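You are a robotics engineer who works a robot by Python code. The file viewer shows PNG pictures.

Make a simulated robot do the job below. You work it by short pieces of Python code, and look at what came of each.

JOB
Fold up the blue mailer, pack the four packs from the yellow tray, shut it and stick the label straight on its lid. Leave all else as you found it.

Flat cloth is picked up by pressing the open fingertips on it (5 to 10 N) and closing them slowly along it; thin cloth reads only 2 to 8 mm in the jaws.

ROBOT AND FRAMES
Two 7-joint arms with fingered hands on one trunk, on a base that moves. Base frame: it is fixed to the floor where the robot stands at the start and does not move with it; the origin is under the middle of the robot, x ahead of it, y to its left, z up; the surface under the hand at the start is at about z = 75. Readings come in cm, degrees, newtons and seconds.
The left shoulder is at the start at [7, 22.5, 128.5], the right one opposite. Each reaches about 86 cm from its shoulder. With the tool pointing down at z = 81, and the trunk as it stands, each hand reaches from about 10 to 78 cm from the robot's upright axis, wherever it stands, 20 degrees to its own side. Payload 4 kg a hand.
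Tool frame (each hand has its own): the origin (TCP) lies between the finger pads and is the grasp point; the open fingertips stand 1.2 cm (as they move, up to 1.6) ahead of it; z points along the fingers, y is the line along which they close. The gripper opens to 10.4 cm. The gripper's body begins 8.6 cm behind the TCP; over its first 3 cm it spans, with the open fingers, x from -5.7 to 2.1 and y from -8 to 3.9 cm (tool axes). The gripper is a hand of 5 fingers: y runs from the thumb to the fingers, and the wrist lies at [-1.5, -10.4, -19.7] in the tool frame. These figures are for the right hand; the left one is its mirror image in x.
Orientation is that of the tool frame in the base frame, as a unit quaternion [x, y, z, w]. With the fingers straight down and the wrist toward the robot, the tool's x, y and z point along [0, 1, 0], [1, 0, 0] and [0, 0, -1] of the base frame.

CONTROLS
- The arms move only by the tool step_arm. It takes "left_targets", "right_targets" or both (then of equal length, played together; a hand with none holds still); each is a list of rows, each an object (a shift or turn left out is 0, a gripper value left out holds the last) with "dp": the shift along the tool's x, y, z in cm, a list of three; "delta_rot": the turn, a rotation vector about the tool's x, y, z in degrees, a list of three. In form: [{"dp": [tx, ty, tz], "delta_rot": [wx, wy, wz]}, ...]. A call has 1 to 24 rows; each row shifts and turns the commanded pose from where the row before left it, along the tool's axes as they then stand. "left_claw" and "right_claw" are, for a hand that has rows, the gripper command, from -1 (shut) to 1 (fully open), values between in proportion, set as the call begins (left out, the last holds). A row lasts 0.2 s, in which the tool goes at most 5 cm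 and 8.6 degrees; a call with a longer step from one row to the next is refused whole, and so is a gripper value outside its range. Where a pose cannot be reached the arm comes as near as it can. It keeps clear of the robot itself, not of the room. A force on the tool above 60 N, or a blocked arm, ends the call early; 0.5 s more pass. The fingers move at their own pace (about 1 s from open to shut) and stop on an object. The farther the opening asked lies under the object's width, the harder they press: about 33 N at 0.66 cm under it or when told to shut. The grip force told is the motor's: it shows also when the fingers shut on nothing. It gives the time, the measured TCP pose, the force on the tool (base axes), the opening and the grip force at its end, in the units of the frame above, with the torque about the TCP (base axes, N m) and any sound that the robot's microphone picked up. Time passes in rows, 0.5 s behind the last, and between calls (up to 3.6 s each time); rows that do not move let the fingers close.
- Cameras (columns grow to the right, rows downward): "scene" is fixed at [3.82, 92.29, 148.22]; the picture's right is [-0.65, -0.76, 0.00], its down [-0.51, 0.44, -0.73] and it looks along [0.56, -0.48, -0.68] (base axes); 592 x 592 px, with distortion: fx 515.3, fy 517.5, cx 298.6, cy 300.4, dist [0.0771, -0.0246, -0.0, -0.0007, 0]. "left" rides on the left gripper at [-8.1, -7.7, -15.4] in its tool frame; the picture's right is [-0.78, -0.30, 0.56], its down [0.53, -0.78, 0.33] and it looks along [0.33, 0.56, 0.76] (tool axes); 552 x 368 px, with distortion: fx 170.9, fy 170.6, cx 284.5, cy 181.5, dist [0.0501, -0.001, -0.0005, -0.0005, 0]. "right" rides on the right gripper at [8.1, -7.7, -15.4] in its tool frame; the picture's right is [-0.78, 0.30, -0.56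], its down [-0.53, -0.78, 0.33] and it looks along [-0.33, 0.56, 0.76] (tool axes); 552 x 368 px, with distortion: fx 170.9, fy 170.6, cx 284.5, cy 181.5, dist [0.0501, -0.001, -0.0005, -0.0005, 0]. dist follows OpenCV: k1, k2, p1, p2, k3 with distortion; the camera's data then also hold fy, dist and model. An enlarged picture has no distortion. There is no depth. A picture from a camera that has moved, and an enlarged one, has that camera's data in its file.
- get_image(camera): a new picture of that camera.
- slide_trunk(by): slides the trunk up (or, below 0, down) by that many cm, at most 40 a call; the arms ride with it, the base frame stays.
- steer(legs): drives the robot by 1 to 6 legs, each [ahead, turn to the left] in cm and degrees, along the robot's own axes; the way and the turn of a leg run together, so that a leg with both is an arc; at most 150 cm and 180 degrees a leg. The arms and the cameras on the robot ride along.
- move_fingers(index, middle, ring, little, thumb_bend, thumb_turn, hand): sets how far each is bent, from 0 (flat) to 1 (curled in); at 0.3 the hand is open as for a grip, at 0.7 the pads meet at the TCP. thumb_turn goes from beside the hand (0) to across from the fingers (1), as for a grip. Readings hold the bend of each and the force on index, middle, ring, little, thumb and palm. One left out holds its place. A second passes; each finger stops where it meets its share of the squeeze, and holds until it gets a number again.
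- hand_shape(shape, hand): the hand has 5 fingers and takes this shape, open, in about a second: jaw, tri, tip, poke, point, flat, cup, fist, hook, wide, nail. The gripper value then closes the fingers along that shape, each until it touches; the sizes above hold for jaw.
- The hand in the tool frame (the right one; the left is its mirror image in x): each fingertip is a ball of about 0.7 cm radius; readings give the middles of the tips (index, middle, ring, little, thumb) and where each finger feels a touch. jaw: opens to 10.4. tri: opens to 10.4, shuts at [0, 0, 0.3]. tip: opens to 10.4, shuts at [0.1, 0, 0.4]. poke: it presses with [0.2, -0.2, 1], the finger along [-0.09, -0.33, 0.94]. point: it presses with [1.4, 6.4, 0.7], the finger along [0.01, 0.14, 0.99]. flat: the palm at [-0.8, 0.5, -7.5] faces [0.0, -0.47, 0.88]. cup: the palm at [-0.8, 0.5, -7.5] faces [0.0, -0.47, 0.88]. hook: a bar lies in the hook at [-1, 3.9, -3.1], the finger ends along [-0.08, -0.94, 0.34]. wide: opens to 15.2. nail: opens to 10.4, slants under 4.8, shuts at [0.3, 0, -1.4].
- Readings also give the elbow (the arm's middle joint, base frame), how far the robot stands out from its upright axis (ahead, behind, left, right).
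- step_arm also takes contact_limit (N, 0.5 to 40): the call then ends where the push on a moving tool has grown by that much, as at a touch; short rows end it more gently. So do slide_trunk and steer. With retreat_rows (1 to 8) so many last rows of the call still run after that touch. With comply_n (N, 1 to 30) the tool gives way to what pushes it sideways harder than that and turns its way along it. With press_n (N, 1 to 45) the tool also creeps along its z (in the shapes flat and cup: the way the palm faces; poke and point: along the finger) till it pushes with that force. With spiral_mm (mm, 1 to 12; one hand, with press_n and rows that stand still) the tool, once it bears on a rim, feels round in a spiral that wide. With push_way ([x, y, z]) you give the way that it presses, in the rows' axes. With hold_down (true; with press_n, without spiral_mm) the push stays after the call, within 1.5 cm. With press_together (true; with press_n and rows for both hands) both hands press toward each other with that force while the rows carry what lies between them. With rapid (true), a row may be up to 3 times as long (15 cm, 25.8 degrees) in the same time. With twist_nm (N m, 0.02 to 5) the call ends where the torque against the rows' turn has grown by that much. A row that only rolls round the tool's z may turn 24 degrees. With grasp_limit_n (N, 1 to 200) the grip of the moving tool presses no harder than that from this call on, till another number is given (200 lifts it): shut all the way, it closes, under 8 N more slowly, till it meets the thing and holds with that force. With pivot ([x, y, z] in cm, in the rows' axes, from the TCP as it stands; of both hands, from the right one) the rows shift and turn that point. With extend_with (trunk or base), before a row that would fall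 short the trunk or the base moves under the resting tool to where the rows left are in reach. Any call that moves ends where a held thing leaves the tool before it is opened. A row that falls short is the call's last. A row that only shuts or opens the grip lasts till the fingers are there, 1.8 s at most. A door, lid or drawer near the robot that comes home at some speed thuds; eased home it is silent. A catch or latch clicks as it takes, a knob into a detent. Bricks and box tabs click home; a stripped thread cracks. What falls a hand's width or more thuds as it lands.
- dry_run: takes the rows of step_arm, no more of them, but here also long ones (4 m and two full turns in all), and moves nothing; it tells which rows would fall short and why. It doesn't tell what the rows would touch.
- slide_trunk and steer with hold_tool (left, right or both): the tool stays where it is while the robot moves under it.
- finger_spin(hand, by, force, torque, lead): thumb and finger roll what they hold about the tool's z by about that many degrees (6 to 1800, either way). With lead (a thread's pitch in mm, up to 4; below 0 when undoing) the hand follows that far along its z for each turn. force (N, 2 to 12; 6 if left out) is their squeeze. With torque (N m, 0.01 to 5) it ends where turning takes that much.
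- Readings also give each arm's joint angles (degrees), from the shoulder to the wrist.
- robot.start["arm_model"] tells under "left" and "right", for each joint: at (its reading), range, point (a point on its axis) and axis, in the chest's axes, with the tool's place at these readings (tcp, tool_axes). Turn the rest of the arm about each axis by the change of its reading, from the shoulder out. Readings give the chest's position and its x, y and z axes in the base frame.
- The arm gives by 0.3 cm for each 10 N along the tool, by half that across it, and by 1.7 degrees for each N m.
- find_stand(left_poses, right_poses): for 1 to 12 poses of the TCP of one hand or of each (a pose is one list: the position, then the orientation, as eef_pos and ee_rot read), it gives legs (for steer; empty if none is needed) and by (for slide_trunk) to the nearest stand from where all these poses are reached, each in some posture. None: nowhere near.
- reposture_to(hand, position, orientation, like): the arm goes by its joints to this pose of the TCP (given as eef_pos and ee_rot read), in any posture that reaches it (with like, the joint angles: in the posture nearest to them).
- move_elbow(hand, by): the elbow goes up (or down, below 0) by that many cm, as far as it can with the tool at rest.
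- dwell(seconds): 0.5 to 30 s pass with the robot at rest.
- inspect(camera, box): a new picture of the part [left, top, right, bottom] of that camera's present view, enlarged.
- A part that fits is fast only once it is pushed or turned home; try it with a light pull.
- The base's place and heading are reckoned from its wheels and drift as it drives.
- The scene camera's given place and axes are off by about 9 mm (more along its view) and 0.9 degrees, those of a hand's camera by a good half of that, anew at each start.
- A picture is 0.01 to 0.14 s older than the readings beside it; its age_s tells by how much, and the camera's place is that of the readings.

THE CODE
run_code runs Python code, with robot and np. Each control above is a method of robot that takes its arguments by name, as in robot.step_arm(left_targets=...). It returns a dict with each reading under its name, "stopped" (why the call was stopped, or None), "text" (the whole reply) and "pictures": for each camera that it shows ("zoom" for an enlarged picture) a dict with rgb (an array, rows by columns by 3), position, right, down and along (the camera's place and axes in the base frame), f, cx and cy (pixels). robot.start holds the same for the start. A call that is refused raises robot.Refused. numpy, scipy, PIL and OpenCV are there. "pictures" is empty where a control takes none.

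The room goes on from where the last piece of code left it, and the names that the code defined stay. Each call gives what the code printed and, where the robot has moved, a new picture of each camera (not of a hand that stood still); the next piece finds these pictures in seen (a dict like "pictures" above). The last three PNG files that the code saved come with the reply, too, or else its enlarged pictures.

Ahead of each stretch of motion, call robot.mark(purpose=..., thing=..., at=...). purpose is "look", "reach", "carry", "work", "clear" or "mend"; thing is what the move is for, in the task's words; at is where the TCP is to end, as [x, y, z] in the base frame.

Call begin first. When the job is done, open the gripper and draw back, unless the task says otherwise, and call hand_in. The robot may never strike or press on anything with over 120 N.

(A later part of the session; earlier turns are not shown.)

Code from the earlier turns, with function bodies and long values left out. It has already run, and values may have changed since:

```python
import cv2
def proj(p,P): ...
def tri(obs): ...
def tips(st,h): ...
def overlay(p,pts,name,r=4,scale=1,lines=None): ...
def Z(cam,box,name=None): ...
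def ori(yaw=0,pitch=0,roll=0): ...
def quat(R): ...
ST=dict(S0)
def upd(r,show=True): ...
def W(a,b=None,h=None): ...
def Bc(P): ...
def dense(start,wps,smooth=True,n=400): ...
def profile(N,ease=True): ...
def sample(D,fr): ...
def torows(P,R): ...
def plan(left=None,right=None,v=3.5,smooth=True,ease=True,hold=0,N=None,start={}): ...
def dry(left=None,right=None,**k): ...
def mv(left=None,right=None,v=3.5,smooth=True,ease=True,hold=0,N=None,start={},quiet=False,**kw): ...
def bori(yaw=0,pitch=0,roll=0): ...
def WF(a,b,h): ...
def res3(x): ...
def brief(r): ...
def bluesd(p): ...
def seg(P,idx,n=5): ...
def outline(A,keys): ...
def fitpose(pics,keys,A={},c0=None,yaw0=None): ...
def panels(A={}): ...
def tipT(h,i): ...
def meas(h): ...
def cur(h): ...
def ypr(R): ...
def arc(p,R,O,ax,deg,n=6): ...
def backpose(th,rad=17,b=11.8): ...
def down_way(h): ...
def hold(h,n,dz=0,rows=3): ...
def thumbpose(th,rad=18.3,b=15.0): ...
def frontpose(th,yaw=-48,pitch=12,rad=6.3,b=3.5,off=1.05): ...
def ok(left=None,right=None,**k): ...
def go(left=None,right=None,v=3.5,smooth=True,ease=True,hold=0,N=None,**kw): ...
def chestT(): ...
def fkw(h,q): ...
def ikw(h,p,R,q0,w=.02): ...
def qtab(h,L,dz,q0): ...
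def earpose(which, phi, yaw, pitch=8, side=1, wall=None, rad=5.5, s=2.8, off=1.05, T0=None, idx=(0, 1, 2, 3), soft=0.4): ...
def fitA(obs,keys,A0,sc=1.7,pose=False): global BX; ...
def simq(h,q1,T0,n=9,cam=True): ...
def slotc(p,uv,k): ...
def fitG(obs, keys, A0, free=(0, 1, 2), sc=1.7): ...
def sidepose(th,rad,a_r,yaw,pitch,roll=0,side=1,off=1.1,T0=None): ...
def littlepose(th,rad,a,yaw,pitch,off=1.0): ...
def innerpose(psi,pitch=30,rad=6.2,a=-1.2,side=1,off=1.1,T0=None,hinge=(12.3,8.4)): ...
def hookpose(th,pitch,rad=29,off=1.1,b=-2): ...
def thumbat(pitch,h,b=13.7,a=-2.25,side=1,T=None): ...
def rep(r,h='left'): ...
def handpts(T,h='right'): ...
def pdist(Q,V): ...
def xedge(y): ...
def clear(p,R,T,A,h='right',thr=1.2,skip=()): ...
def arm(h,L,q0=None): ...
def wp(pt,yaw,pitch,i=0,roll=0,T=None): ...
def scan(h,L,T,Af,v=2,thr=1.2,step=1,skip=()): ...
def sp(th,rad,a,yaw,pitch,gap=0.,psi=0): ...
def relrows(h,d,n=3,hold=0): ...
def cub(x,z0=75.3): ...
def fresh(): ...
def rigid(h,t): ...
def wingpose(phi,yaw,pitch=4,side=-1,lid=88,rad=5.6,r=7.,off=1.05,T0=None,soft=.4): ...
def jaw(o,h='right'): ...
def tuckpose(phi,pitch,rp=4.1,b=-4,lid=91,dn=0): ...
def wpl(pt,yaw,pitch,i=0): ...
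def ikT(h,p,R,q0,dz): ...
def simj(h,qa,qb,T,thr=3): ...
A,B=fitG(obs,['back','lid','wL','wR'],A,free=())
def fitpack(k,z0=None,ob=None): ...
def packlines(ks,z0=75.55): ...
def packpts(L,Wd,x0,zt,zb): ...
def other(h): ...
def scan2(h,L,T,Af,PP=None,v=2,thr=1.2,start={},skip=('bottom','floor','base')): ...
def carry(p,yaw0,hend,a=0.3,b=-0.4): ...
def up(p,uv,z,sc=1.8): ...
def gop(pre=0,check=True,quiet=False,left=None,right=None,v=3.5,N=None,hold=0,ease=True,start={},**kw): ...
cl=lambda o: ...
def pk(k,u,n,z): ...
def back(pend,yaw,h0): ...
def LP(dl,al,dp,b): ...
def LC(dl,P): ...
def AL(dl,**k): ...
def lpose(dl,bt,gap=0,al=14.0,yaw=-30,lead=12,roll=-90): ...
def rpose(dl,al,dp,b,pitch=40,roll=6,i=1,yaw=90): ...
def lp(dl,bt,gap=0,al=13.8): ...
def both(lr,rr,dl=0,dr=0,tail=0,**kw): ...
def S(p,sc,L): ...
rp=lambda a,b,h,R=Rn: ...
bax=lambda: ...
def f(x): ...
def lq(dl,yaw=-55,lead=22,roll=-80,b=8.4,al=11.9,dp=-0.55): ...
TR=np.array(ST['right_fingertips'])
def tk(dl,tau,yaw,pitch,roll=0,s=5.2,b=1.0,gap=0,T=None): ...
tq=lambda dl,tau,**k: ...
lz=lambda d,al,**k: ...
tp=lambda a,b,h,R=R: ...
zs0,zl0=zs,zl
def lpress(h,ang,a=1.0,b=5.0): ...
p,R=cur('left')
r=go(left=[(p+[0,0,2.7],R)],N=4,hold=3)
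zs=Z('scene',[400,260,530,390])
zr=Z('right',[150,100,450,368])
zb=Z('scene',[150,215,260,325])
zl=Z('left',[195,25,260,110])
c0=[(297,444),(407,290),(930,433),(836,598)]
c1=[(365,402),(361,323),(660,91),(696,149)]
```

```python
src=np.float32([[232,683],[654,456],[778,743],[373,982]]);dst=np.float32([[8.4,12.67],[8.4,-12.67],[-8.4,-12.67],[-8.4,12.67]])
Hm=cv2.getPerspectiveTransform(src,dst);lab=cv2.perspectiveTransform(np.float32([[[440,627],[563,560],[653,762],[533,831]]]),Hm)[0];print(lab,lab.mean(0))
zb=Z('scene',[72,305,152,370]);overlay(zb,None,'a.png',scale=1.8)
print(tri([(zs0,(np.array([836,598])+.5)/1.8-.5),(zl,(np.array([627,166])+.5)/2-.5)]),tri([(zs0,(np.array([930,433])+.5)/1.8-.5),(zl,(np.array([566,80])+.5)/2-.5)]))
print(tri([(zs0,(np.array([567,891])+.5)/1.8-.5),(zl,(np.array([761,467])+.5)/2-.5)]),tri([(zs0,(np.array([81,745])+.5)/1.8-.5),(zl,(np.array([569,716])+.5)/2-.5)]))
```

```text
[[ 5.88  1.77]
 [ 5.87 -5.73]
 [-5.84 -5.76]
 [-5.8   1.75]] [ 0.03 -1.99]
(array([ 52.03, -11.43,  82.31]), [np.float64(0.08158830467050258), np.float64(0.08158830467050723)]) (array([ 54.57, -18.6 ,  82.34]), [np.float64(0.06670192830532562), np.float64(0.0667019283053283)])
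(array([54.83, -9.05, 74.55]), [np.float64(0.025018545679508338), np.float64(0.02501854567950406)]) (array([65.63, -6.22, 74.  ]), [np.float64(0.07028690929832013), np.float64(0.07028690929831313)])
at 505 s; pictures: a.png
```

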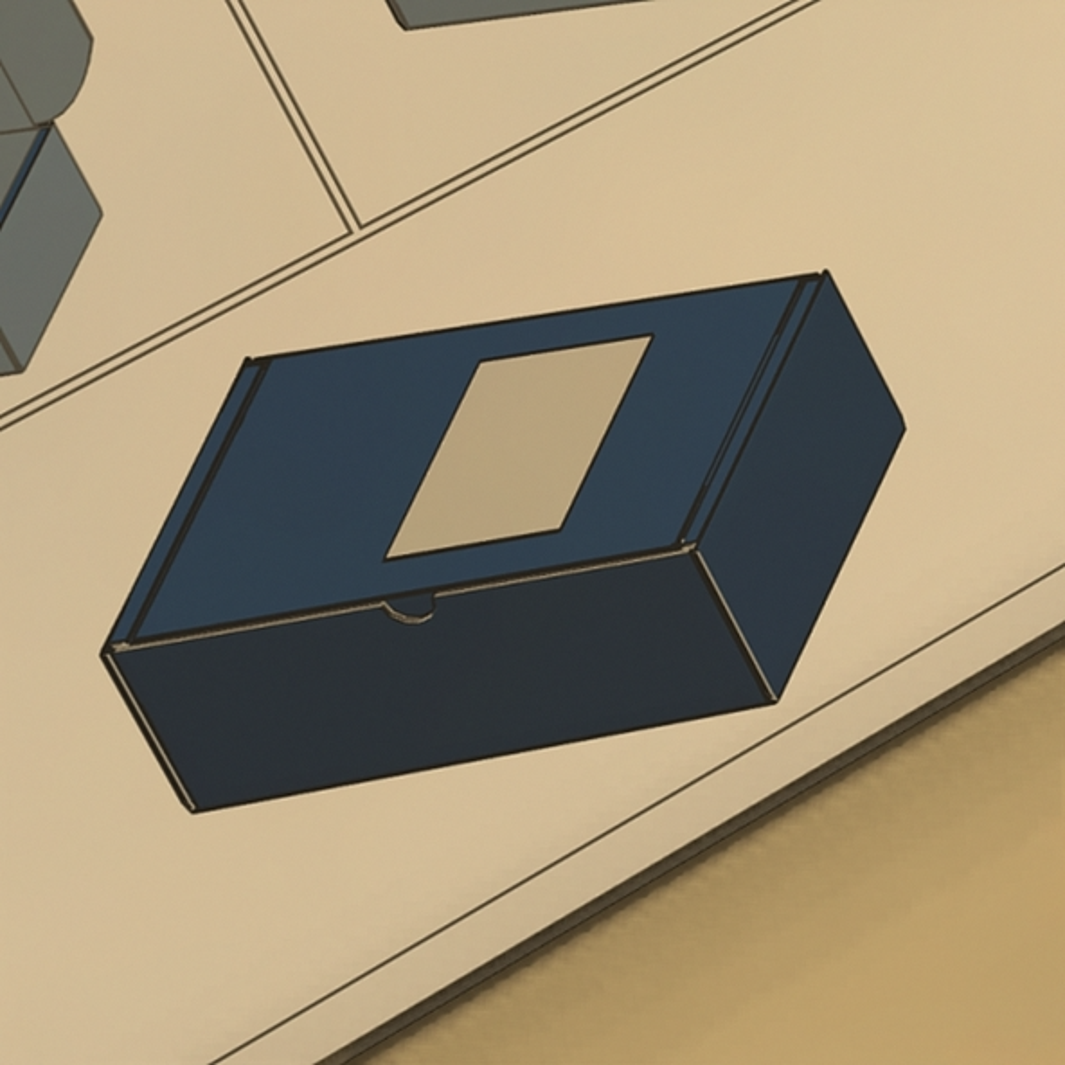

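```python
E=np.array([53.05,-14.55,82.5]);U=np.array([np.cos(np.radians(19.3)),np.sin(np.radians(19.3)),0])
RL_=ori(15,64,0);PG=E+1.0*U+[0,0,.15];PRE=PG-7*U
p,R=cur('right')
L=[(np.array([23.5,19,85.]),ori(52,44,-7)),(np.array([27,4,88.]),ori(35,54,-3)),(np.array([38,-12,86.]),ori(20,62,0)),(PRE,RL_)]
q=arm('right',L+[(PG,RL_)])
scan2('right',L,jaw(3),A,thr=2,v=3)
print(clear(PG,RL_,jaw(3),A,'right',4))
PLc=W(-4.6,-2,12.5);arm('right',[(PG+[-3,0,7],RL_),(np.array([42,5,91.]),ori(8,66,0)),(PLc,ori(0,68,0))],q)
rows,_=plan(right=L+[(PG,RL_)],v=4);print(len(rows['right_targets']));print(robot.dry_run(**rows)['text'][:400])
rows,_=plan(right=[(PLc-[3,0,0],ori(0,68,0)),(PLc,ori(0,68,0))],v=4);print(robot.dry_run(**rows)['text'][:400])
```

```text
q [ -47   11    7  114  113  -46 -117] e 0.0 el [-18.   3. 105.] wr [10.  3. 92.]
  q [ -43   12   27  104  133  -58 -118] e 0.0 el [-17.   3. 104.] wr [ 9. -9. 91.]
  q [ -18   22   33   69  142  -65 -120] e 0.0 el [-4. -3. 99.] wr [ 18. -21.  86.]
  q [   7   27   29   35  140  -73 -130] e 0.0 el [  9.  -5. 100.] wr [ 26. -24.  82.]
  q [  21   28   25   19  137  -73 -136] e 0.0 el [ 16.  -5. 103.] wr [ 33. -21.  82.]
0 / 21 [-14.8   1.2   6.3] {'front': ('f3', 1.9)}
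{'table': ('wrist', 2.7)}
  q [   1   25   28   60  138  -56 -118] e 0.0 el [ 6. -4. 99.] wr [ 30. -21.  89.]
  q [ -23   -5   24  101  132  -40 -127] e 0.0 el [-7. 12. 98.] wr [20.  0. 90.]
  q [ -35  -23    2   96  152  -45 -172] e 0.9 el [-12.  23. 103.] wr [14. 23. 86.]
18
every row is in reach
right fingertips at the last pose, as now bent (base frame): [[56.4, -13.0, 87.0], [56.8, -14.7, 87.0], [56.9, -16.4, 87.3], [55.8, -18.2, 88.0], [52.0, -14.8, 77.6]]
right hand would fall short: row 9, 10, 11, 12 (row 9: the arm would meet the robot's body; short by 1.3 cm and 6.0 degrees; another posture of the arm reaches the last pose; with extend_with the robot looks for a place from which the rows are in reach)
right fingertips at the last pose, as now bent (base frame): [[38.3, 25.5, 92.4], [38.3, 23.8, 92.4], [37.9, 22.1, 92.7], [36.3, 20.6, 93.3], [34.
at 505 s; pictures: scene
```

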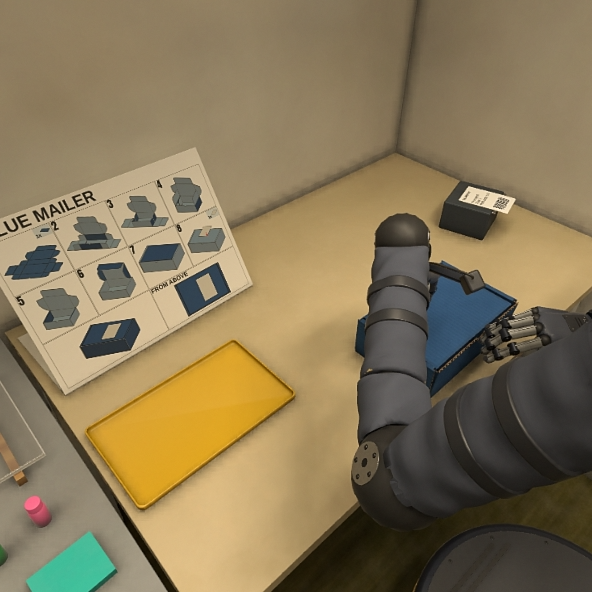

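```python
print(robot.start['arm_model']['right']['range'])
rng=np.random.default_rng(0)
def sols(p,R,n=60):
    out=[]
    rg=np.array(robot.start['arm_model']['right']['range'])
    for i in range(n):
        q0=rng.uniform(rg[:,0]*.7,rg[:,1]*.7);q0[3]=abs(q0[3])+30
        q,e,el=ikw('right',p,R,q0,.005)
        if e<.15: out.append((q,el))
    out.sort(key=lambda x:(x[0][5]>0,x[1][1]));return out
for pitch,yaw in[(68,0),(60,5)]:
    print(pitch,yaw)
    last=None
    for q,el in sols(PLc,ori(yaw,pitch,0),50):
        if last is None or np.abs(q-last).max()>8: print('  ',np.round(q).astype(int),np.round(el));last=q
print('grasp')
last=None
for q,el in sols(PG,RL_,40):
    if last is None or np.abs(q-last).max()>15: print('  ',np.round(q).astype(int),np.round(el));last=q
```

```text
[[-66.0, 170.0], [-23.0, 147.0], [-147.0, 147.0], [2.0, 144.0], [-164.0, 164.0], [-115.0, 115.0], [-172.0, 172.0]]
68 0
   [ 10  30 -85  95 -94 -89 115] [  9.  -4. 100.]
   [ 19  30 -97  95 -86 -97 115] [ 14.  -4. 101.]
   [  5  29 -78  95 -98 -84 115] [ 7. -4. 99.]
   [  -2   28  -69   95 -103  -78  116] [ 4. -3. 99.]
   [  27   28 -108   95  -80 -105  116] [ 17.  -3. 102.]
   [  -6   26  -63   95 -107  -74  118] [ 2. -2. 98.]
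   [  33   26 -116   95  -74 -111  117] [ 20.  -2. 103.]
   [ -18   17  -45   95 -123  -60  125] [-5.  2. 98.]
   [ 18  30 -96  95  93  96 -65] [ 13.  -4. 101.]
   [  1  28 -72  95  79  80 -64] [ 5. -3. 99.]
   [-16  20 -49  95  61  63 -58] [-3.  1. 98.]
   [-23  12 -36  95  47  54 -50] [-7.  5. 98.]
   [-30   0 -22  95  24  45 -34] [-11.  11.  99.]
   [-32  -5 -17  95  14  44 -27] [-12.  14. 100.]
   [-34 -14  -8  95  -6  43 -12] [-13.  19. 101.]
   [-35 -21  -2  95 -19  44  -2] [-12.  22. 102.]
60 5
   [ 16  35 -91 104 -84 -85 112] [ 12.  -7. 102.]
   [  7  35 -80 104 -89 -78 112] [  8.  -6. 101.]
   [ 20  35 -97 104 -81 -89 113] [ 14.  -6. 102.]
   [  5  34 -77 104 -90 -76 112] [  7.  -6. 101.]
   [ -2  33 -69 104 -95 -69 112] [  4.  -6. 100.]
   [  30   33 -110  104  -74  -98  115] [ 18.  -5. 104.]
   [ -17   24  -48  104 -110  -53  116] [-4. -2. 99.]
   [  46   24 -132  104  -59 -114  122] [ 25.  -1. 107.]
   [ -31    6  -25  104 -142  -34  136] [-12.   7. 100.]
   [ -37  -23    1  104  143  -33 -164] [-13.  23. 103.]
   [  1  34 -72 104  87  72 -68] [  5.  -6. 100.]
   [-10  29 -58 104  78  61 -67] [ 0. -4. 99.]
   [-16  25 -50 104  72  55 -65] [-3. -2. 99.]
   [-21  21 -42 104  65  48 -61] [-6. -0. 99.]
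   [-29  10 -29 104  46  36 -50] [-10.   5.  99.]
   [-32   4 -23 104  33  32 -40] [-12.   9. 100.]
   [-34  -2 -17 104  18  29 -28] [-13.  12. 100.]
   [-35  -5 -14 104   9  28 -21] [-14.  14. 101.]
   [-36  -9 -11 104  -1  28 -12] [-14.  15. 101.]
   [-37 -15  -6 104 -18  29   1] [-14.  19. 102.]
   [-37 -23   1 104 -37  33  16] [-13.  23. 103.]
grasp
   [  23   38  -44   19 -153  -72 -147] [ 16.  -8. 105.]
   [  37   24  124   19   31  -89 -137] [ 21.  -4. 104.]
   [  26   23   61   19   98  -79 -133] [ 18.  -4. 102.]
   [  29   22   81   19   77  -83 -133] [ 19.  -3. 103.]
   [  32   22   95   19   62  -85 -134] [ 20.  -3. 103.]
   [ 29  40 -82  19  63  76  29] [ 18.  -9. 106.]
   [ 26  39 -62  19  45  74  31] [ 17.  -8. 105.]
   [ 23  37 -40  19  24  72  34] [ 16.  -8. 104.]
   [ 21  34 -16  19   0  71  38] [ 16.  -7. 104.]
   [ 20  32  -2  19 -15  71  40] [ 16.  -6. 103.]
   [ 21  29  14  19 -32  72  43] [ 16.  -6. 103.]
   [ 22  27  31  19 -50  74  45] [ 17.  -5. 102.]
   [ 24  25  48  19 -68  77  47] [ 17.  -4. 102.]
at 505 s; pictures: none, as the robot has not moved
```

```python
qa=np.array(ST['right_joint angles']);print(qa)
PRE2=PG-8*U+[0,0,3.0]
def simj2(qa,qb,T):
    for t in np.linspace(0,1,11):
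        p,R,pts=fkw('right',qa+(qb-qa)*t);P,N=handpts(T,'right');Wd=p+P[:,:3]@R.T
        print(round(t,1),np.round(p),'z',np.round(R[:,2],1),'xmax',round((Wd[:,0]+P[:,3]).max(),1),'zmin',round((Wd[:,2]-P[:,3]).min(),1),'ymin',round((Wd[:,1]-P[:,3]).min(),1),clear(p,R,T,A,'right',thr=4))
for q0 in([7,30,5,40,-20,70,40],[7,33,-25,40,15,65,25]):
    qb,e,el=ikw('right',PRE2,RL_,q0);print(qb.round(),e,el.round());simj2(qa,qb,TR)
```

```text
[ -37.    14.2   -9.9  111.6   94.6  -35.6 -107.9]
[ -4.  35.  12.  49. -15.  62.  47.] 0.0007768077275157506 [  4.  -8. 102.]
0.0 [25. 27. 82.] z [ 0.4  0.5 -0.8] xmax 30.8 zmin 77.5 ymin 6.3 {'front': ('f2', 1.8), 'lid': ('f2', 2.5), 'tuck': ('f2', 2.5)}
0.1 [29. 21. 76.] z [ 0.4  0.3 -0.9] xmax 34.7 zmin 72.3 ymin 3.5 {'floor': ('f0', 1.7), 'front': ('f1', -0.9), 'lid': ('f3', 0.1), 'tuck': ('f3', -1.0), 'efR': ('f3', 2.4), 'wR': ('f3', 2.7), 'oR': ('f3', 2.8), 'iR': ('f3', 2.5), 'table': ('th', 2.0)}
0.2 [32. 13. 72.] z [ 0.4  0.1 -0.9] xmax 38.3 zmin 69.2 ymin 0.4 {'floor': ('f1', -0.9), 'front': ('f0', -1.0), 'lid': ('f1', 2.7), 'tuck': ('f0', -0.9), 'efR': ('f1', -1.0), 'ebR': ('f2', 3.6), 'wR': ('f1', -0.6), 'oR': ('f1', -1.1), 'iR': ('f1', -1.0), 'table': ('f0', -2.1)}
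0.3 [36.  5. 71.] z [ 0.4 -0.1 -0.9] xmax 41.7 zmin 67.9 ymin -2.9 {'table': ('f0', -3.5)}
0.4 [39. -2. 72.] z [ 0.5 -0.2 -0.8] xmax 44.5 zmin 68.1 ymin -6.5 {'table': ('th', -5.8)}
0.5 [42. -8. 74.] z [ 0.6 -0.3 -0.8] xmax 46.9 zmin 69.7 ymin -11.7 {'table': ('th', -5.3)}
0.6 [ 44. -13.  77.] z [ 0.7 -0.3 -0.7] xmax 48.9 zmin 72.1 ymin -16.3 {'table': ('th', -2.9)}
0.7 [ 46. -15.  80.] z [ 0.8 -0.2 -0.6] xmax 50.1 zmin 74.8 ymin -19.3 {'table': ('th', -0.2)}
0.8 [ 47. -17.  83.] z [ 0.9 -0.1 -0.5] xmax 50.7 zmin 77.2 ymin -21.6 {'table': ('th', 2.2)}
0.9 [ 47. -17.  85.] z [ 0.9  0.  -0.4] xmax 50.7 zmin 79.0 ymin -24.9 {'table': ('th', 4.0)}
1.0 [ 46. -17.  86.] z [ 0.9  0.2 -0.4] xmax 50.1 zmin 80.0 ymin -28.3 {}
[ -3.  47. -18.  49.  21.  63.  32.] 0.0007189162233808878 [  5. -13. 106.]
0.0 [25. 27. 82.] z [ 0.4  0.5 -0.8] xmax 30.8 zmin 77.5 ymin 6.3 {'front': ('f2', 1.8), 'lid': ('f2', 2.5), 'tuck': ('f2', 2.5)}
0.1 [28. 23. 76.] z [ 0.4  0.3 -0.9] xmax 33.6 zmin 72.5 ymin 4.5 {'floor': ('f1', 2.2), 'front': ('f2', -0.9), 'lid': ('f3', 0.6), 'tuck': ('f3', -0.9), 'table': ('f0', 2.5)}
0.2 [30. 17. 72.] z [ 0.4  0.2 -0.9] xmax 36.4 zmin 68.9 ymin 2.3 {'floor': ('f1', -0.9), 'front': ('f0', -1.0), 'lid': ('f2', 2.4), 'tuck': ('f1', -1.0), 'efR': ('f3', -0.9), 'wR': ('f3', 0.3), 'oR': ('f3', -1.0), 'iR': ('f3', -0.9), 'table': ('f0', -2.2)}
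0.3 [33. 11. 70.] z [ 0.4  0.1 -0.9] xmax 39.2 zmin 66.6 ymin -0.3 {'floor': ('f0', -0.3), 'front': ('f0', 0.4), 'tuck': ('f0', 1.8), 'efR': ('f0', 0.1), 'wR': ('f0', 1.7), 'oR': ('f0', -0.3), 'iR': ('f0', 0.4), 'table': ('f0', -4.9)}
0.4 [36.  5. 69.] z [ 0.4 -0.  -0.9] xmax 42.0 zmin 65.7 ymin -3.4 {'table': ('f0', -5.4)}
0.5 [39. -1. 70.] z [ 0.5 -0.1 -0.9] xmax 44.6 zmin 66.1 ymin -6.9 {'table': ('th', -6.0)}
0.6 [42. -6. 72.] z [ 0.6 -0.1 -0.8] xmax 47.0 zmin 67.7 ymin -10.9 {'table': ('th', -7.3)}
0.7 [ 44. -10.  75.] z [ 0.7 -0.1 -0.7] xmax 48.9 zmin 70.3 ymin -15.1 {'table': ('th', -4.7)}
0.8 [ 46. -13.  79.] z [ 0.8 -0.  -0.6] xmax 50.1 zmin 73.4 ymin -19.3 {'table': ('th', -1.6)}
0.9 [ 47. -15.  82.] z [ 0.9  0.1 -0.5] xmax 50.5 zmin 76.8 ymin -23.7 {'table': ('th', 1.8)}
1.0 [ 46. -17.  86.] z [ 0.9  0.2 -0.4] xmax 50.1 zmin 80.0 ymin -28.3 {}
at 505 s; pictures: none, as the robot has not moved
```

```python
def hop(qa,qb):
    P=[fkw('right',qa+(qb-qa)*t)[0] for t in np.linspace(0,1,11)];P=np.array(P)
    d=P[-1]-P[0];d/=np.linalg.norm(d);off=np.linalg.norm(np.cross(P-P[0],d),axis=1).max()
    return min(P[0,2],P[-1,2])-P[:,2].min(),off,np.linalg.norm(np.diff(P,axis=0),axis=1).sum()
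res=[]
for pa in[(27,12,92),(31,4,93),(35,-3,93)]:
  for ya,pia in[(30,45),(15,50),(5,45),(20,58)]:
    q=qa.copy()
    for t in(.33,.66,1): q,e,el=ikw('right',p+(np.array(pa)-p)*t,ori(62+(ya-62)*t,38+(pia-38)*t,-10*(1-t)),q)
    if e>.1 or q[5]>-18: continue
    for pb in[(41,-12,92),(44,-15,90)]:
      for yb,pib in[(15,64),(5,62),(0,70)]:
        qb,e,el=ikw('right',np.array(pb,float),ori(yb,pib,0),[-10,33,0,70,0,45,30])
        if e<.1: res.append((hop(q,qb),pa,ya,pia,q.round(),pb,yb,pib,qb.round()))
res.sort(key=lambda r:r[0][1])
for r_ in res[:10]: print(np.round(r_[0],1),*r_[1:])
```

```text
[ 6.6  8.3 28.2] (35, -3, 93) 15 50 [-39.  15.  30. 113. 124. -34. -97.] (41, -12, 92) 5 62 [-32.  32.  18.  92.   5.  34.  32.]
[ 6.   8.4 30.8] (35, -3, 93) 15 50 [-39.  15.  30. 113. 124. -34. -97.] (44, -15, 90) 5 62 [-23.  35.  14.  80.   6.  38.  33.]
[ 7.1  8.4 32.4] (31, 4, 93) 30 45 [-45.  20.  26. 119. 120. -39. -94.] (41, -12, 92) 5 62 [-32.  32.  18.  92.   5.  34.  32.]
[ 6.3  8.6 33.8] (35, -3, 93) 30 45 [-37.  27.  30. 107. 124. -45. -92.] (44, -15, 90) 5 62 [-23.  35.  14.  80.   6.  38.  33.]
[ 6.5  8.6 35.5] (31, 4, 93) 30 45 [-45.  20.  26. 119. 120. -39. -94.] (44, -15, 90) 5 62 [-23.  35.  14.  80.   6.  38.  33.]
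[ 7.2  8.7 31.1] (35, -3, 93) 30 45 [-37.  27.  30. 107. 124. -45. -92.] (41, -12, 92) 5 62 [-32.  32.  18.  92.   5.  34.  32.]
[ 7.   8.8 32.7] (35, -3, 93) 15 50 [-39.  15.  30. 113. 124. -34. -97.] (41, -12, 92) 15 64 [-30.  40.  13.  83.   5.  46.  37.]
[ 6.7  8.8 34.9] (35, -3, 93) 15 50 [-39.  15.  30. 113. 124. -34. -97.] (44, -15, 90) 15 64 [-19.  42.   7.  70.   5.  52.  39.]
[ 7.4  8.8 34.4] (31, 4, 93) 30 45 [-45.  20.  26. 119. 120. -39. -94.] (41, -12, 92) 0 70 [-27.  24.  19.  88.   6.  41.  25.]
[ 6.8  8.9 38.5] (35, -3, 93) 30 45 [-37.  27.  30. 107. 124. -45. -92.] (44, -15, 90) 15 64 [-19.  42.   7.  70.   5.  52.  39.]
at 505 s; pictures: none, as the robot has not moved
```

```python
J3=jaw(3.0);HP3,_=handpts(J3,'right')
def ext(qa,qb):
    m=[]
    for t in np.linspace(0,1,11):
        p_,R_,_=fkw('right',qa+(qb-qa)*t);Wd=p_+HP3[:,:3]@R_.T;m.append([(Wd[:,2]-HP3[:,3]).min(),(Wd[:,1]-HP3[:,3]).min(),-(Wd[:,0]+HP3[:,3]).max(),-(Wd[:,1]+HP3[:,3]).max()])
    return np.min(m,0)
res=[]
for pa in[(26,10,92),(28,6,95),(32,0,95),(35,-4,94)]:
  for ya,pia in[(25,42),(10,45),(0,45),(15,52)]:
    q=qa.copy()
    for t in(.33,.66,1): q,e,el=ikw('right',p+(np.array(pa)-p)*t,ori(62+(ya-62)*t,38+(pia-38)*t,-10*(1-t)),q)
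    if e>.1 or q[5]>-22: continue
    for pb in[(41,-14,87),(44,-16,87),(43,-15,89)]:
      for yb,pib in[(12,62),(3,58)]:
        qb,e,el=ikw('right',np.array(pb,float),ori(yb,pib,0),[-10,30,5,70,-10,45,35])
        h=hop(q,qb)
        if e<.1 and h[0]<4.5: res.append((h[2]+np.linalg.norm(p-pa)+np.linalg.norm(PRE-pb),h,pa,ya,pia,q.round(),pb,yb,pib,qb.round(),ext(q,qb).round(1)))
res.sort(key=lambda r:r[0])
for r_ in res[:10]: print(round(r_[0],1),np.round(r_[1],1),*r_[2:])
```

```text
66.3 [ 2.   6.6 35.3] (28, 6, 95) 25 42 [-55.  17.  25. 130. 113. -30. -89.] (44, -16, 87) 3 58 [-21.  32.  16.  76.  -5.  37.  39.] [ 82.6 -22.9 -46.4  -8.6]
66.5 [ 1.4  5.8 32.9] (28, 6, 95) 25 42 [-55.  17.  25. 130. 113. -30. -89.] (41, -14, 87) 3 58 [-27.  29.  19.  82.  -5.  36.  38.] [ 83.1 -21.5 -43.4  -8.6]
66.7 [ 2.8  6.6 33.4] (28, 6, 95) 25 42 [-55.  17.  25. 130. 113. -30. -89.] (43, -15, 89) 3 58 [-25.  31.  18.  83.  -5.  33.  40.] [ 83.8 -21.9 -45.4  -8.6]
69.2 [ 0.8  6.3 32.4] (32, 0, 95) 25 42 [-47.  24.  30. 121. 117. -34. -84.] (44, -16, 87) 3 58 [-21.  32.  16.  76.  -5.  37.  39.] [ 83.8 -25.7 -46.4  -2.6]
69.4 [ 2.8  7.1 38.4] (28, 6, 95) 25 42 [-55.  17.  25. 130. 113. -30. -89.] (44, -16, 87) 12 62 [-16.  37.  11.  65.  -5.  52.  43.] [ 81.8 -26.3 -46.4  -8.6]
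69.4 [ 1.8  6.  30.3] (32, 0, 95) 25 42 [-47.  24.  30. 121. 117. -34. -84.] (43, -15, 89) 3 58 [-25.  31.  18.  83.  -5.  33.  40.] [ 84.9 -24.5 -45.4  -2.6]
69.8 [ 3.5  7.1 36.5] (28, 6, 95) 25 42 [-55.  17.  25. 130. 113. -30. -89.] (43, -15, 89) 12 62 [-21.  36.  14.  73.  -4.  48.  43.] [ 83.1 -25.3 -45.4  -8.6]
69.9 [ 2.1  6.2 36.3] (28, 6, 95) 25 42 [-55.  17.  25. 130. 113. -30. -89.] (41, -14, 87) 12 62 [-23.  34.  14.  72.  -5.  50.  41.] [ 82.5 -24.3 -43.4  -8.6]
69.9 [ 0.5  5.7 30.5] (32, 0, 95) 25 42 [-47.  24.  30. 121. 117. -34. -84.] (41, -14, 87) 3 58 [-27.  29.  19.  82.  -5.  36.  38.] [ 84.  -24.4 -43.4  -2.6]
71.0 [ 3.9  8.2 34.2] (32, 0, 95) 15 52 [ -44.    9.   30.  120.  125.  -34. -100.] (44, -16, 87) 3 58 [-21.  32.  16.  76.  -5.  37.  39.] [ 80.7 -24.8 -46.4  -5.7]
at 505 s; pictures: none, as the robot has not moved
```

```python
p,R=cur('right')
L=[(np.array([24.2,22.5,85.]),ori(54,39,-8)),(np.array([28,6,95.]),ori(25,42,0))]
scan2('right',L,TR,A,thr=1.7,v=2)
robot.mark(purpose='reach',thing='label',at=[float(x) for x in PG])
r=go(right=L,v=4.0,right_claw=cl(3.0))
qa=np.array(ST['right_joint angles']);print(qa)
PB=np.array([44,-16,87.]);RB=ori(3,58,0)
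qb,e,el=ikw('right',PB,RB,[-21,32,16,76,-5,37,39]);print(qb.round(),e,el.round(),hop(qa,qb));simj2(qa,qb,J3)
```

```text
l p [40.25, 36.08, 86.88] F [-0.3, 0.2, 0.4] M [0.0, -0.01, 0.04] w 6.64 ff [0.0, 0.0, 0.0, 0.0, 0.0, 0.0] el [17.11, 66.77, 101.14]
r p [28.02, 5.92, 94.98] F [0.6, 0.5, 0.2] M [0.0, 0.0, 0.04] w 2.92 ff [0.0, 0.1, 0.0, 0.0, 0.0, 0.1] el [-20.38, -1.87, 109.76]
[-56.1  19.3  24.1 130.5 116.5 -27.5 -90.7]
[-21.  32.  16.  76.  -5.  36.  39.] 1.7094468796478022e-05 [ -4.  -7. 102.] (np.float64(1.6733390031883175), np.float64(6.4595197598187015), np.float64(35.25191149517922))
0.0 [28.  6. 95.] z [ 0.6  0.3 -0.7] xmax 31.5 zmin 92.6 ymin -8.5 {}
0.1 [30.  2. 91.] z [ 0.6  0.2 -0.8] xmax 33.1 zmin 88.6 ymin -9.8 {}
0.2 [31. -3. 88.] z [ 0.5  0.1 -0.8] xmax 34.8 zmin 85.7 ymin -11.2 {}
0.3 [33. -7. 86.] z [ 0.5 -0.  -0.8] xmax 36.3 zmin 83.9 ymin -12.7 {}
0.4 [ 34. -11.  85.] z [ 0.6 -0.1 -0.8] xmax 37.7 zmin 83.0 ymin -16.1 {}
0.5 [ 36. -14.  85.] z [ 0.6 -0.2 -0.8] xmax 39.1 zmin 82.9 ymin -19.2 {}
0.6 [ 38. -17.  86.] z [ 0.7 -0.2 -0.7] xmax 40.8 zmin 83.3 ymin -21.5 {}
0.7 [ 40. -18.  87.] z [ 0.7 -0.2 -0.6] xmax 42.5 zmin 84.0 ymin -22.7 {}
0.8 [ 42. -18.  87.] z [ 0.8 -0.2 -0.6] xmax 44.1 zmin 84.6 ymin -22.9 {}
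0.9 [ 43. -17.  88.] z [ 0.8 -0.1 -0.5] xmax 45.4 zmin 84.6 ymin -22.5 {}
1.0 [ 44. -16.  87.] z [ 0.8  0.  -0.5] xmax 46.4 zmin 84.0 ymin -22.9 {}
at 507 s; pictures: scene, right
```

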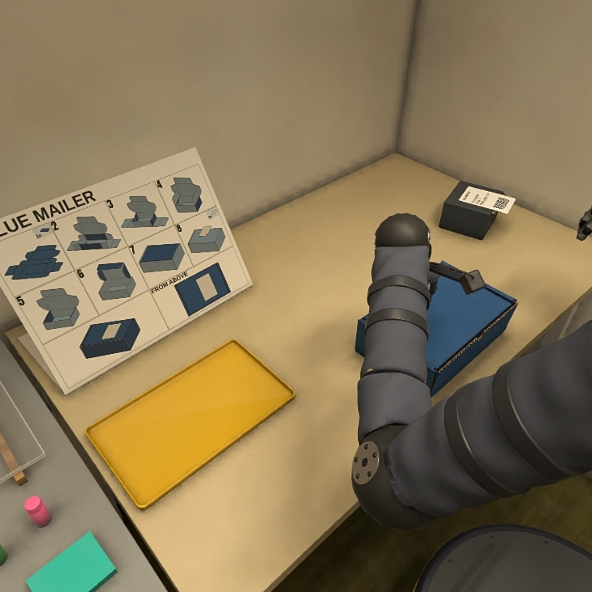

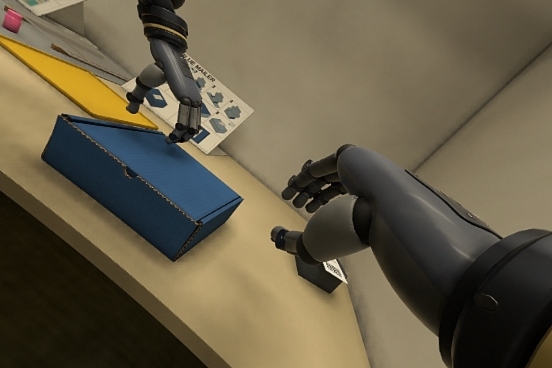

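```python
zr=Z('right',[30,90,260,280]);overlay(zr,None,'c.png',scale=2);zrb=zr
r=robot.reposture_to(hand='right',position=[float(x) for x in PB],orientation=[float(x) for x in quat(RB)],like=[float(x) for x in qb]);upd(r)
print(r['stopped'],ST['right_joint angles'],ST['chest position'])
zr=Z('right',[200,130,420,340]);overlay(zr,None,'a.png',scale=2)
zs=Z('scene',[430,150,592,290]);overlay(zs,None,'b.png',scale=1.7)
```

```text
l p [40.3, 36.1, 86.9] F [1.1, -0.6, -0.4] M [0.01, 0.0, 0.0] w 6.64 ff [0.1, 0.0, 0.0, 0.0, 0.0, 0.1] el [17.13, 66.95, 101.56]
r p [44.13, -15.89, 86.92] F [0.9, 0.0, 0.2] M [0.0, 0.02, -0.01] w 2.92 ff [0.0, 0.1, 0.0, 0.2, 0.1, 0.0] el [-3.73, -7.59, 102.65]
None [-21.3, 32.7, 15.0, 76.3, -2.0, 36.1, 37.4] [-3.92, 32.9, 128.8]
at 510 s; pictures: scene, right, c.png, a.png, b.png
```

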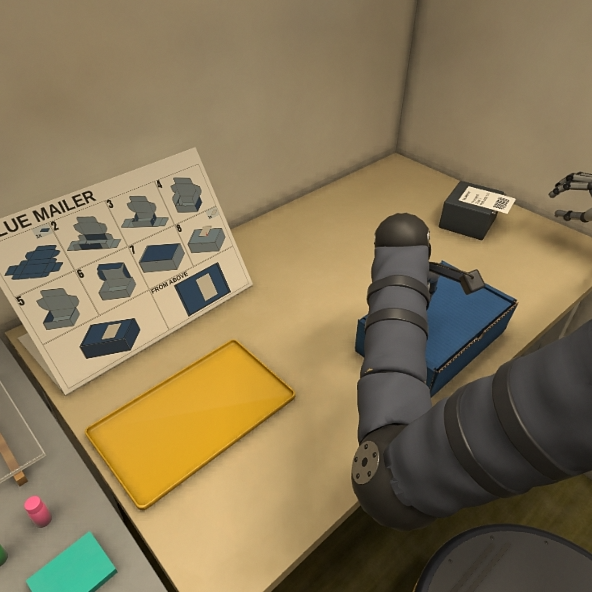

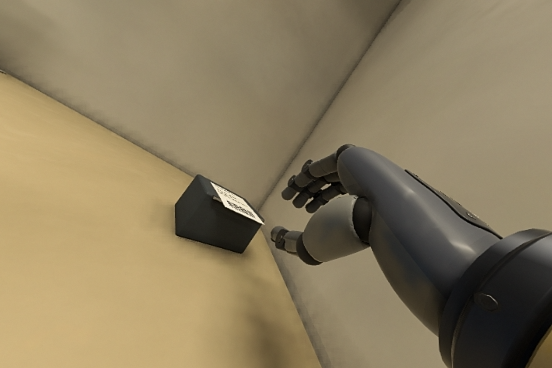

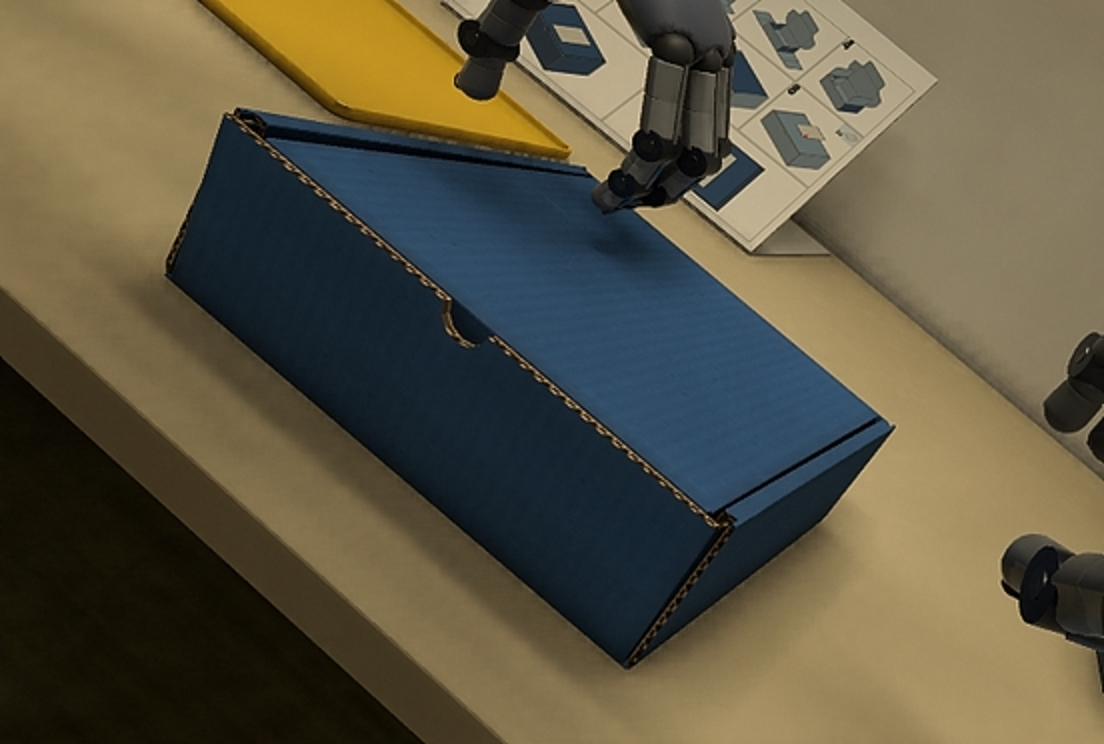

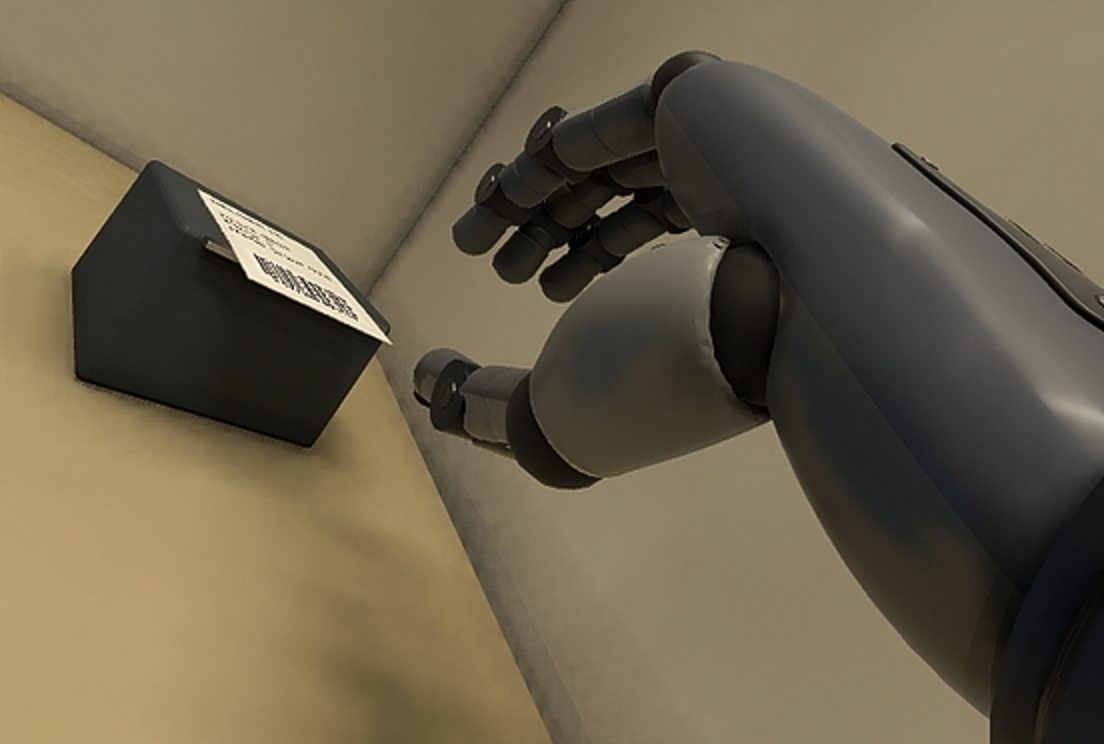

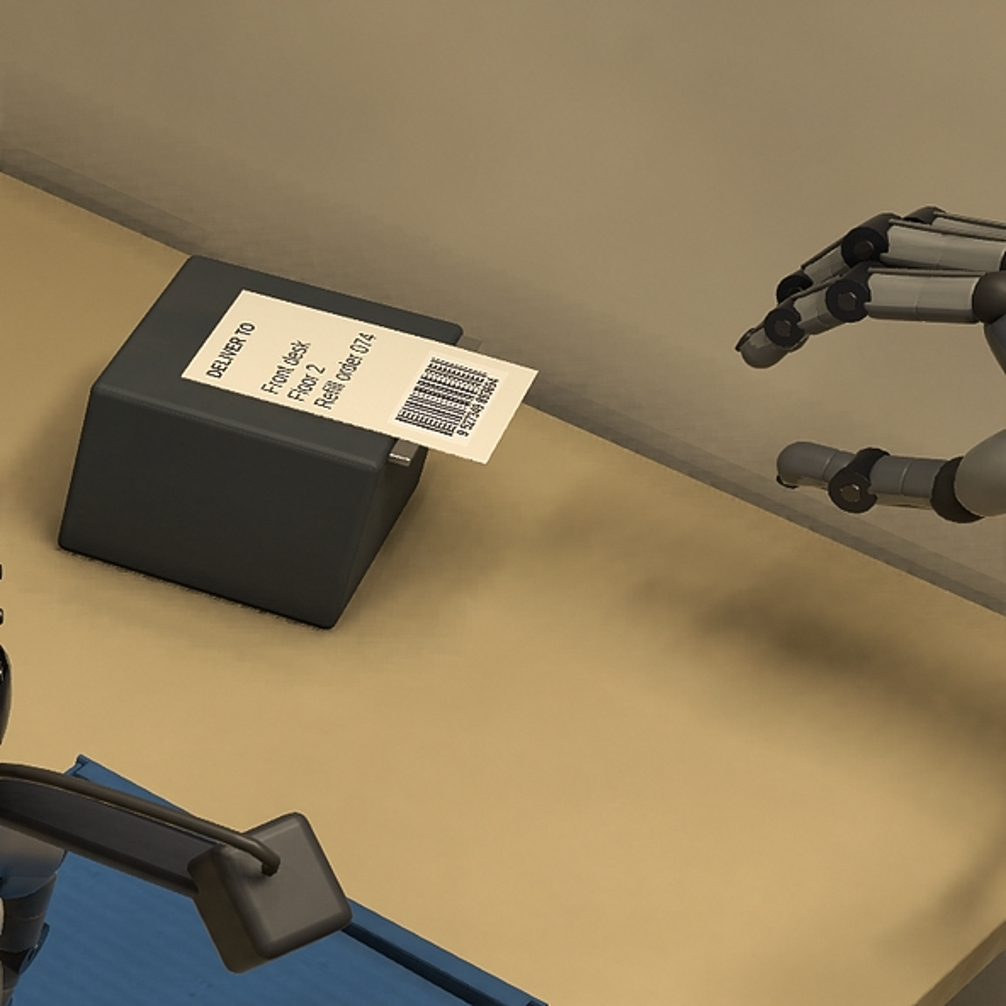

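```python
z6=Z('right',[200,170,280,240]);overlay(z6,None,'a.png',scale=2)
f2=lambda uv,s:(np.array(uv,float)+.5)/s-.5
cs=[(182,378),(242,290),(538,371),(487,463)];cr=[(197,189),(310,243),(392,344),(247,278)]
LBc=[]
for a_,b_ in zip(cs,cr):
    X,res=tri([(zs,f2(a_,1.7)),(zr,f2(b_,2))]);print(X,np.round(res,2));LBc.append(X)
T=tips(ST,'right');print(T[[0,4]]);print((proj(zs,T[[0,4]])+.5)*1.7-.5,(proj(zr,T[[0,4]])+.5)*2-.5)
print(tri([(zs,f2((760,347),1.7)),(zr,f2((474,233),2))]),tri([(zs,f2((799,464),1.7)),(zr,f2((440,375),2))]))
for a_,b_ in[((330,628),(76,378)),((392,463),(207,246))]: print(tri([(zs,f2(a_,1.7)),(zr,f2(b_,2))]))
```

```text
[62.58 -7.14 82.75] [0.03 0.03]
[ 65.01 -13.97  83.04] [0.08 0.08]
[ 54.44 -18.15  82.62] [0.03 0.03]
[ 51.86 -10.96  82.63] [0.04 0.04]
[[ 45.6  -15.2   88.5 ]
 [ 43.18 -15.95  84.83]]
[[758.47 352.03]
 [799.51 464.2 ]] [[467.36 236.9 ]
 [439.17 379.57]]
(array([ 45.64, -15.3 ,  88.68]), [np.float64(0.04246312299627174), np.float64(0.04246312299623562)]) (array([ 43.17, -15.87,  84.92]), [np.float64(0.03967894072112488), np.float64(0.03967894072117632)])
(array([54.42, -7.91, 75.31]), [np.float64(0.03858939264644062), np.float64(0.03858939264645362)])
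(array([54.45, -9.08, 82.24]), [np.float64(0.06716054075356713), np.float64(0.06716054075357202)])
at 510 s; pictures: a.png
```

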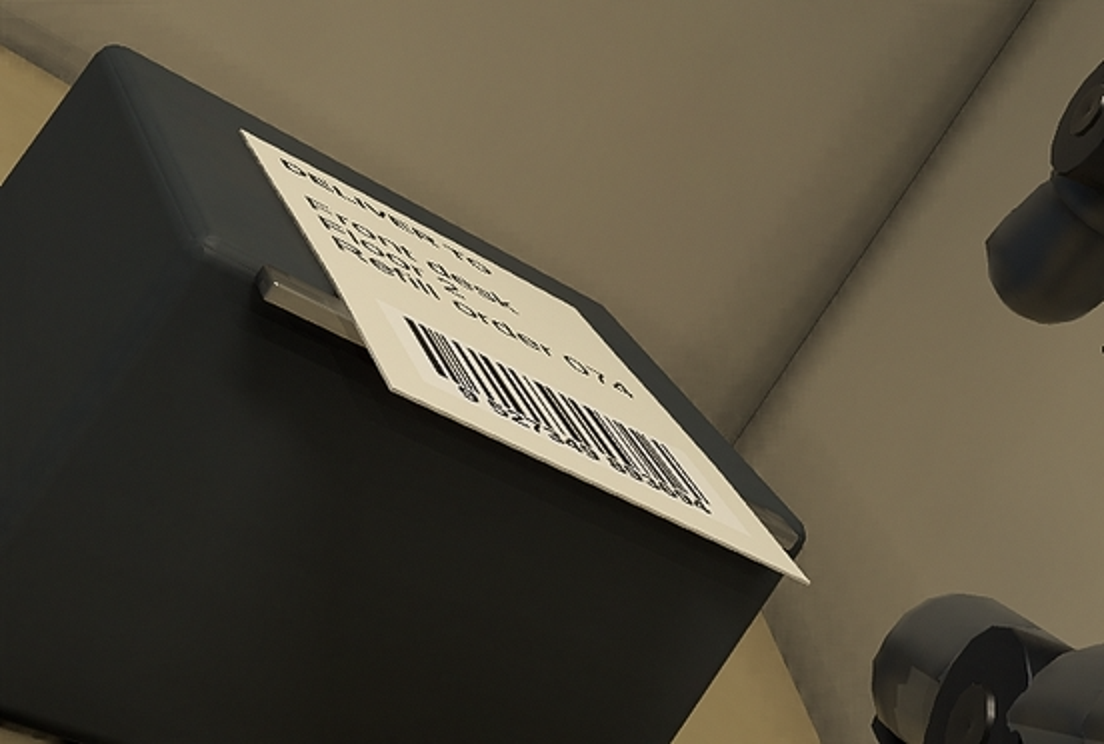

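```python
E=np.array([53.15,-14.55,82.5]);U=np.array([np.cos(np.radians(19.7)),np.sin(np.radians(19.7)),0]);V=np.array([-U[1],U[0],0])
RL_=ori(16,65,0);PG=E+1.05*U+0.3*V+[0,0,.14]
L=[(PG-5.5*U+[0,0,1.0],ori(13,63,0)),(PG-2.5*U,RL_),(PG,RL_)]
arm('right',L);print(clear(PG,RL_,J3,A,'right',4))
robot.mark(purpose='reach',thing='label',at=[float(x) for x in PG])
r=go(right=L,v=1.6,hold=2)
print(r['stopped'],ST['right_joint angles'],ST['chest position']);T=tips(ST,'right');print(np.c_[(T-E)@U,(T-E)@V,(T-E)[:,2]].round(2))
zr=Z('right',[230,140,380,280]);overlay(zr,None,'a.png',scale=2)
zs=Z('scene',[450,150,570,270]);overlay(zs,None,'b.png',scale=1.7)
```

```text
q [ 1 35  4 44 -9 61 41] e 0.0 el [  7.  -8. 102.] wr [ 27. -22.  83.]
  q [ 16  33  -2  22 -13  73  41] e 0.0 el [ 14.  -7. 103.] wr [ 31. -22.  82.]
  q [ 27  31  -4   8 -15  78  39] e 0.1 el [ 19.  -6. 104.] wr [ 33. -21.  82.]
{'table': ('wrist', 2.3)}
  * left_mean force [0.23, 0.03, -0.3]
  * right_mean force [0.01, -0.1, -0.23]
l p [40.3, 36.1, 86.91] F [-0.6, -0.3, -0.2] M [0.0, 0.01, 0.0] w 6.64 ff [0.0, 0.1, 0.0, 0.0, 0.0, 0.0] el [17.13, 66.95, 101.56]
r p [54.03, -13.92, 82.62] F [-0.4, -0.4, -0.3] M [0.01, -0.01, -0.02] w 2.92 ff [0.0, 0.0, 0.0, 0.1, 0.0, 0.1] el [18.07, -6.03, 104.04]
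None [24.9, 31.5, -4.5, 10.6, -14.1, 76.7, 39.1] [-3.92, 32.91, 128.78]
[[ 2.37  0.82  1.88]
 [ 2.27 -0.91  1.93]
 [ 1.79 -2.48  2.14]
 [ 0.73 -3.97  2.89]
 [ 0.37  0.33 -2.07]]
at 513 s; pictures: scene, right, a.png, b.png
```

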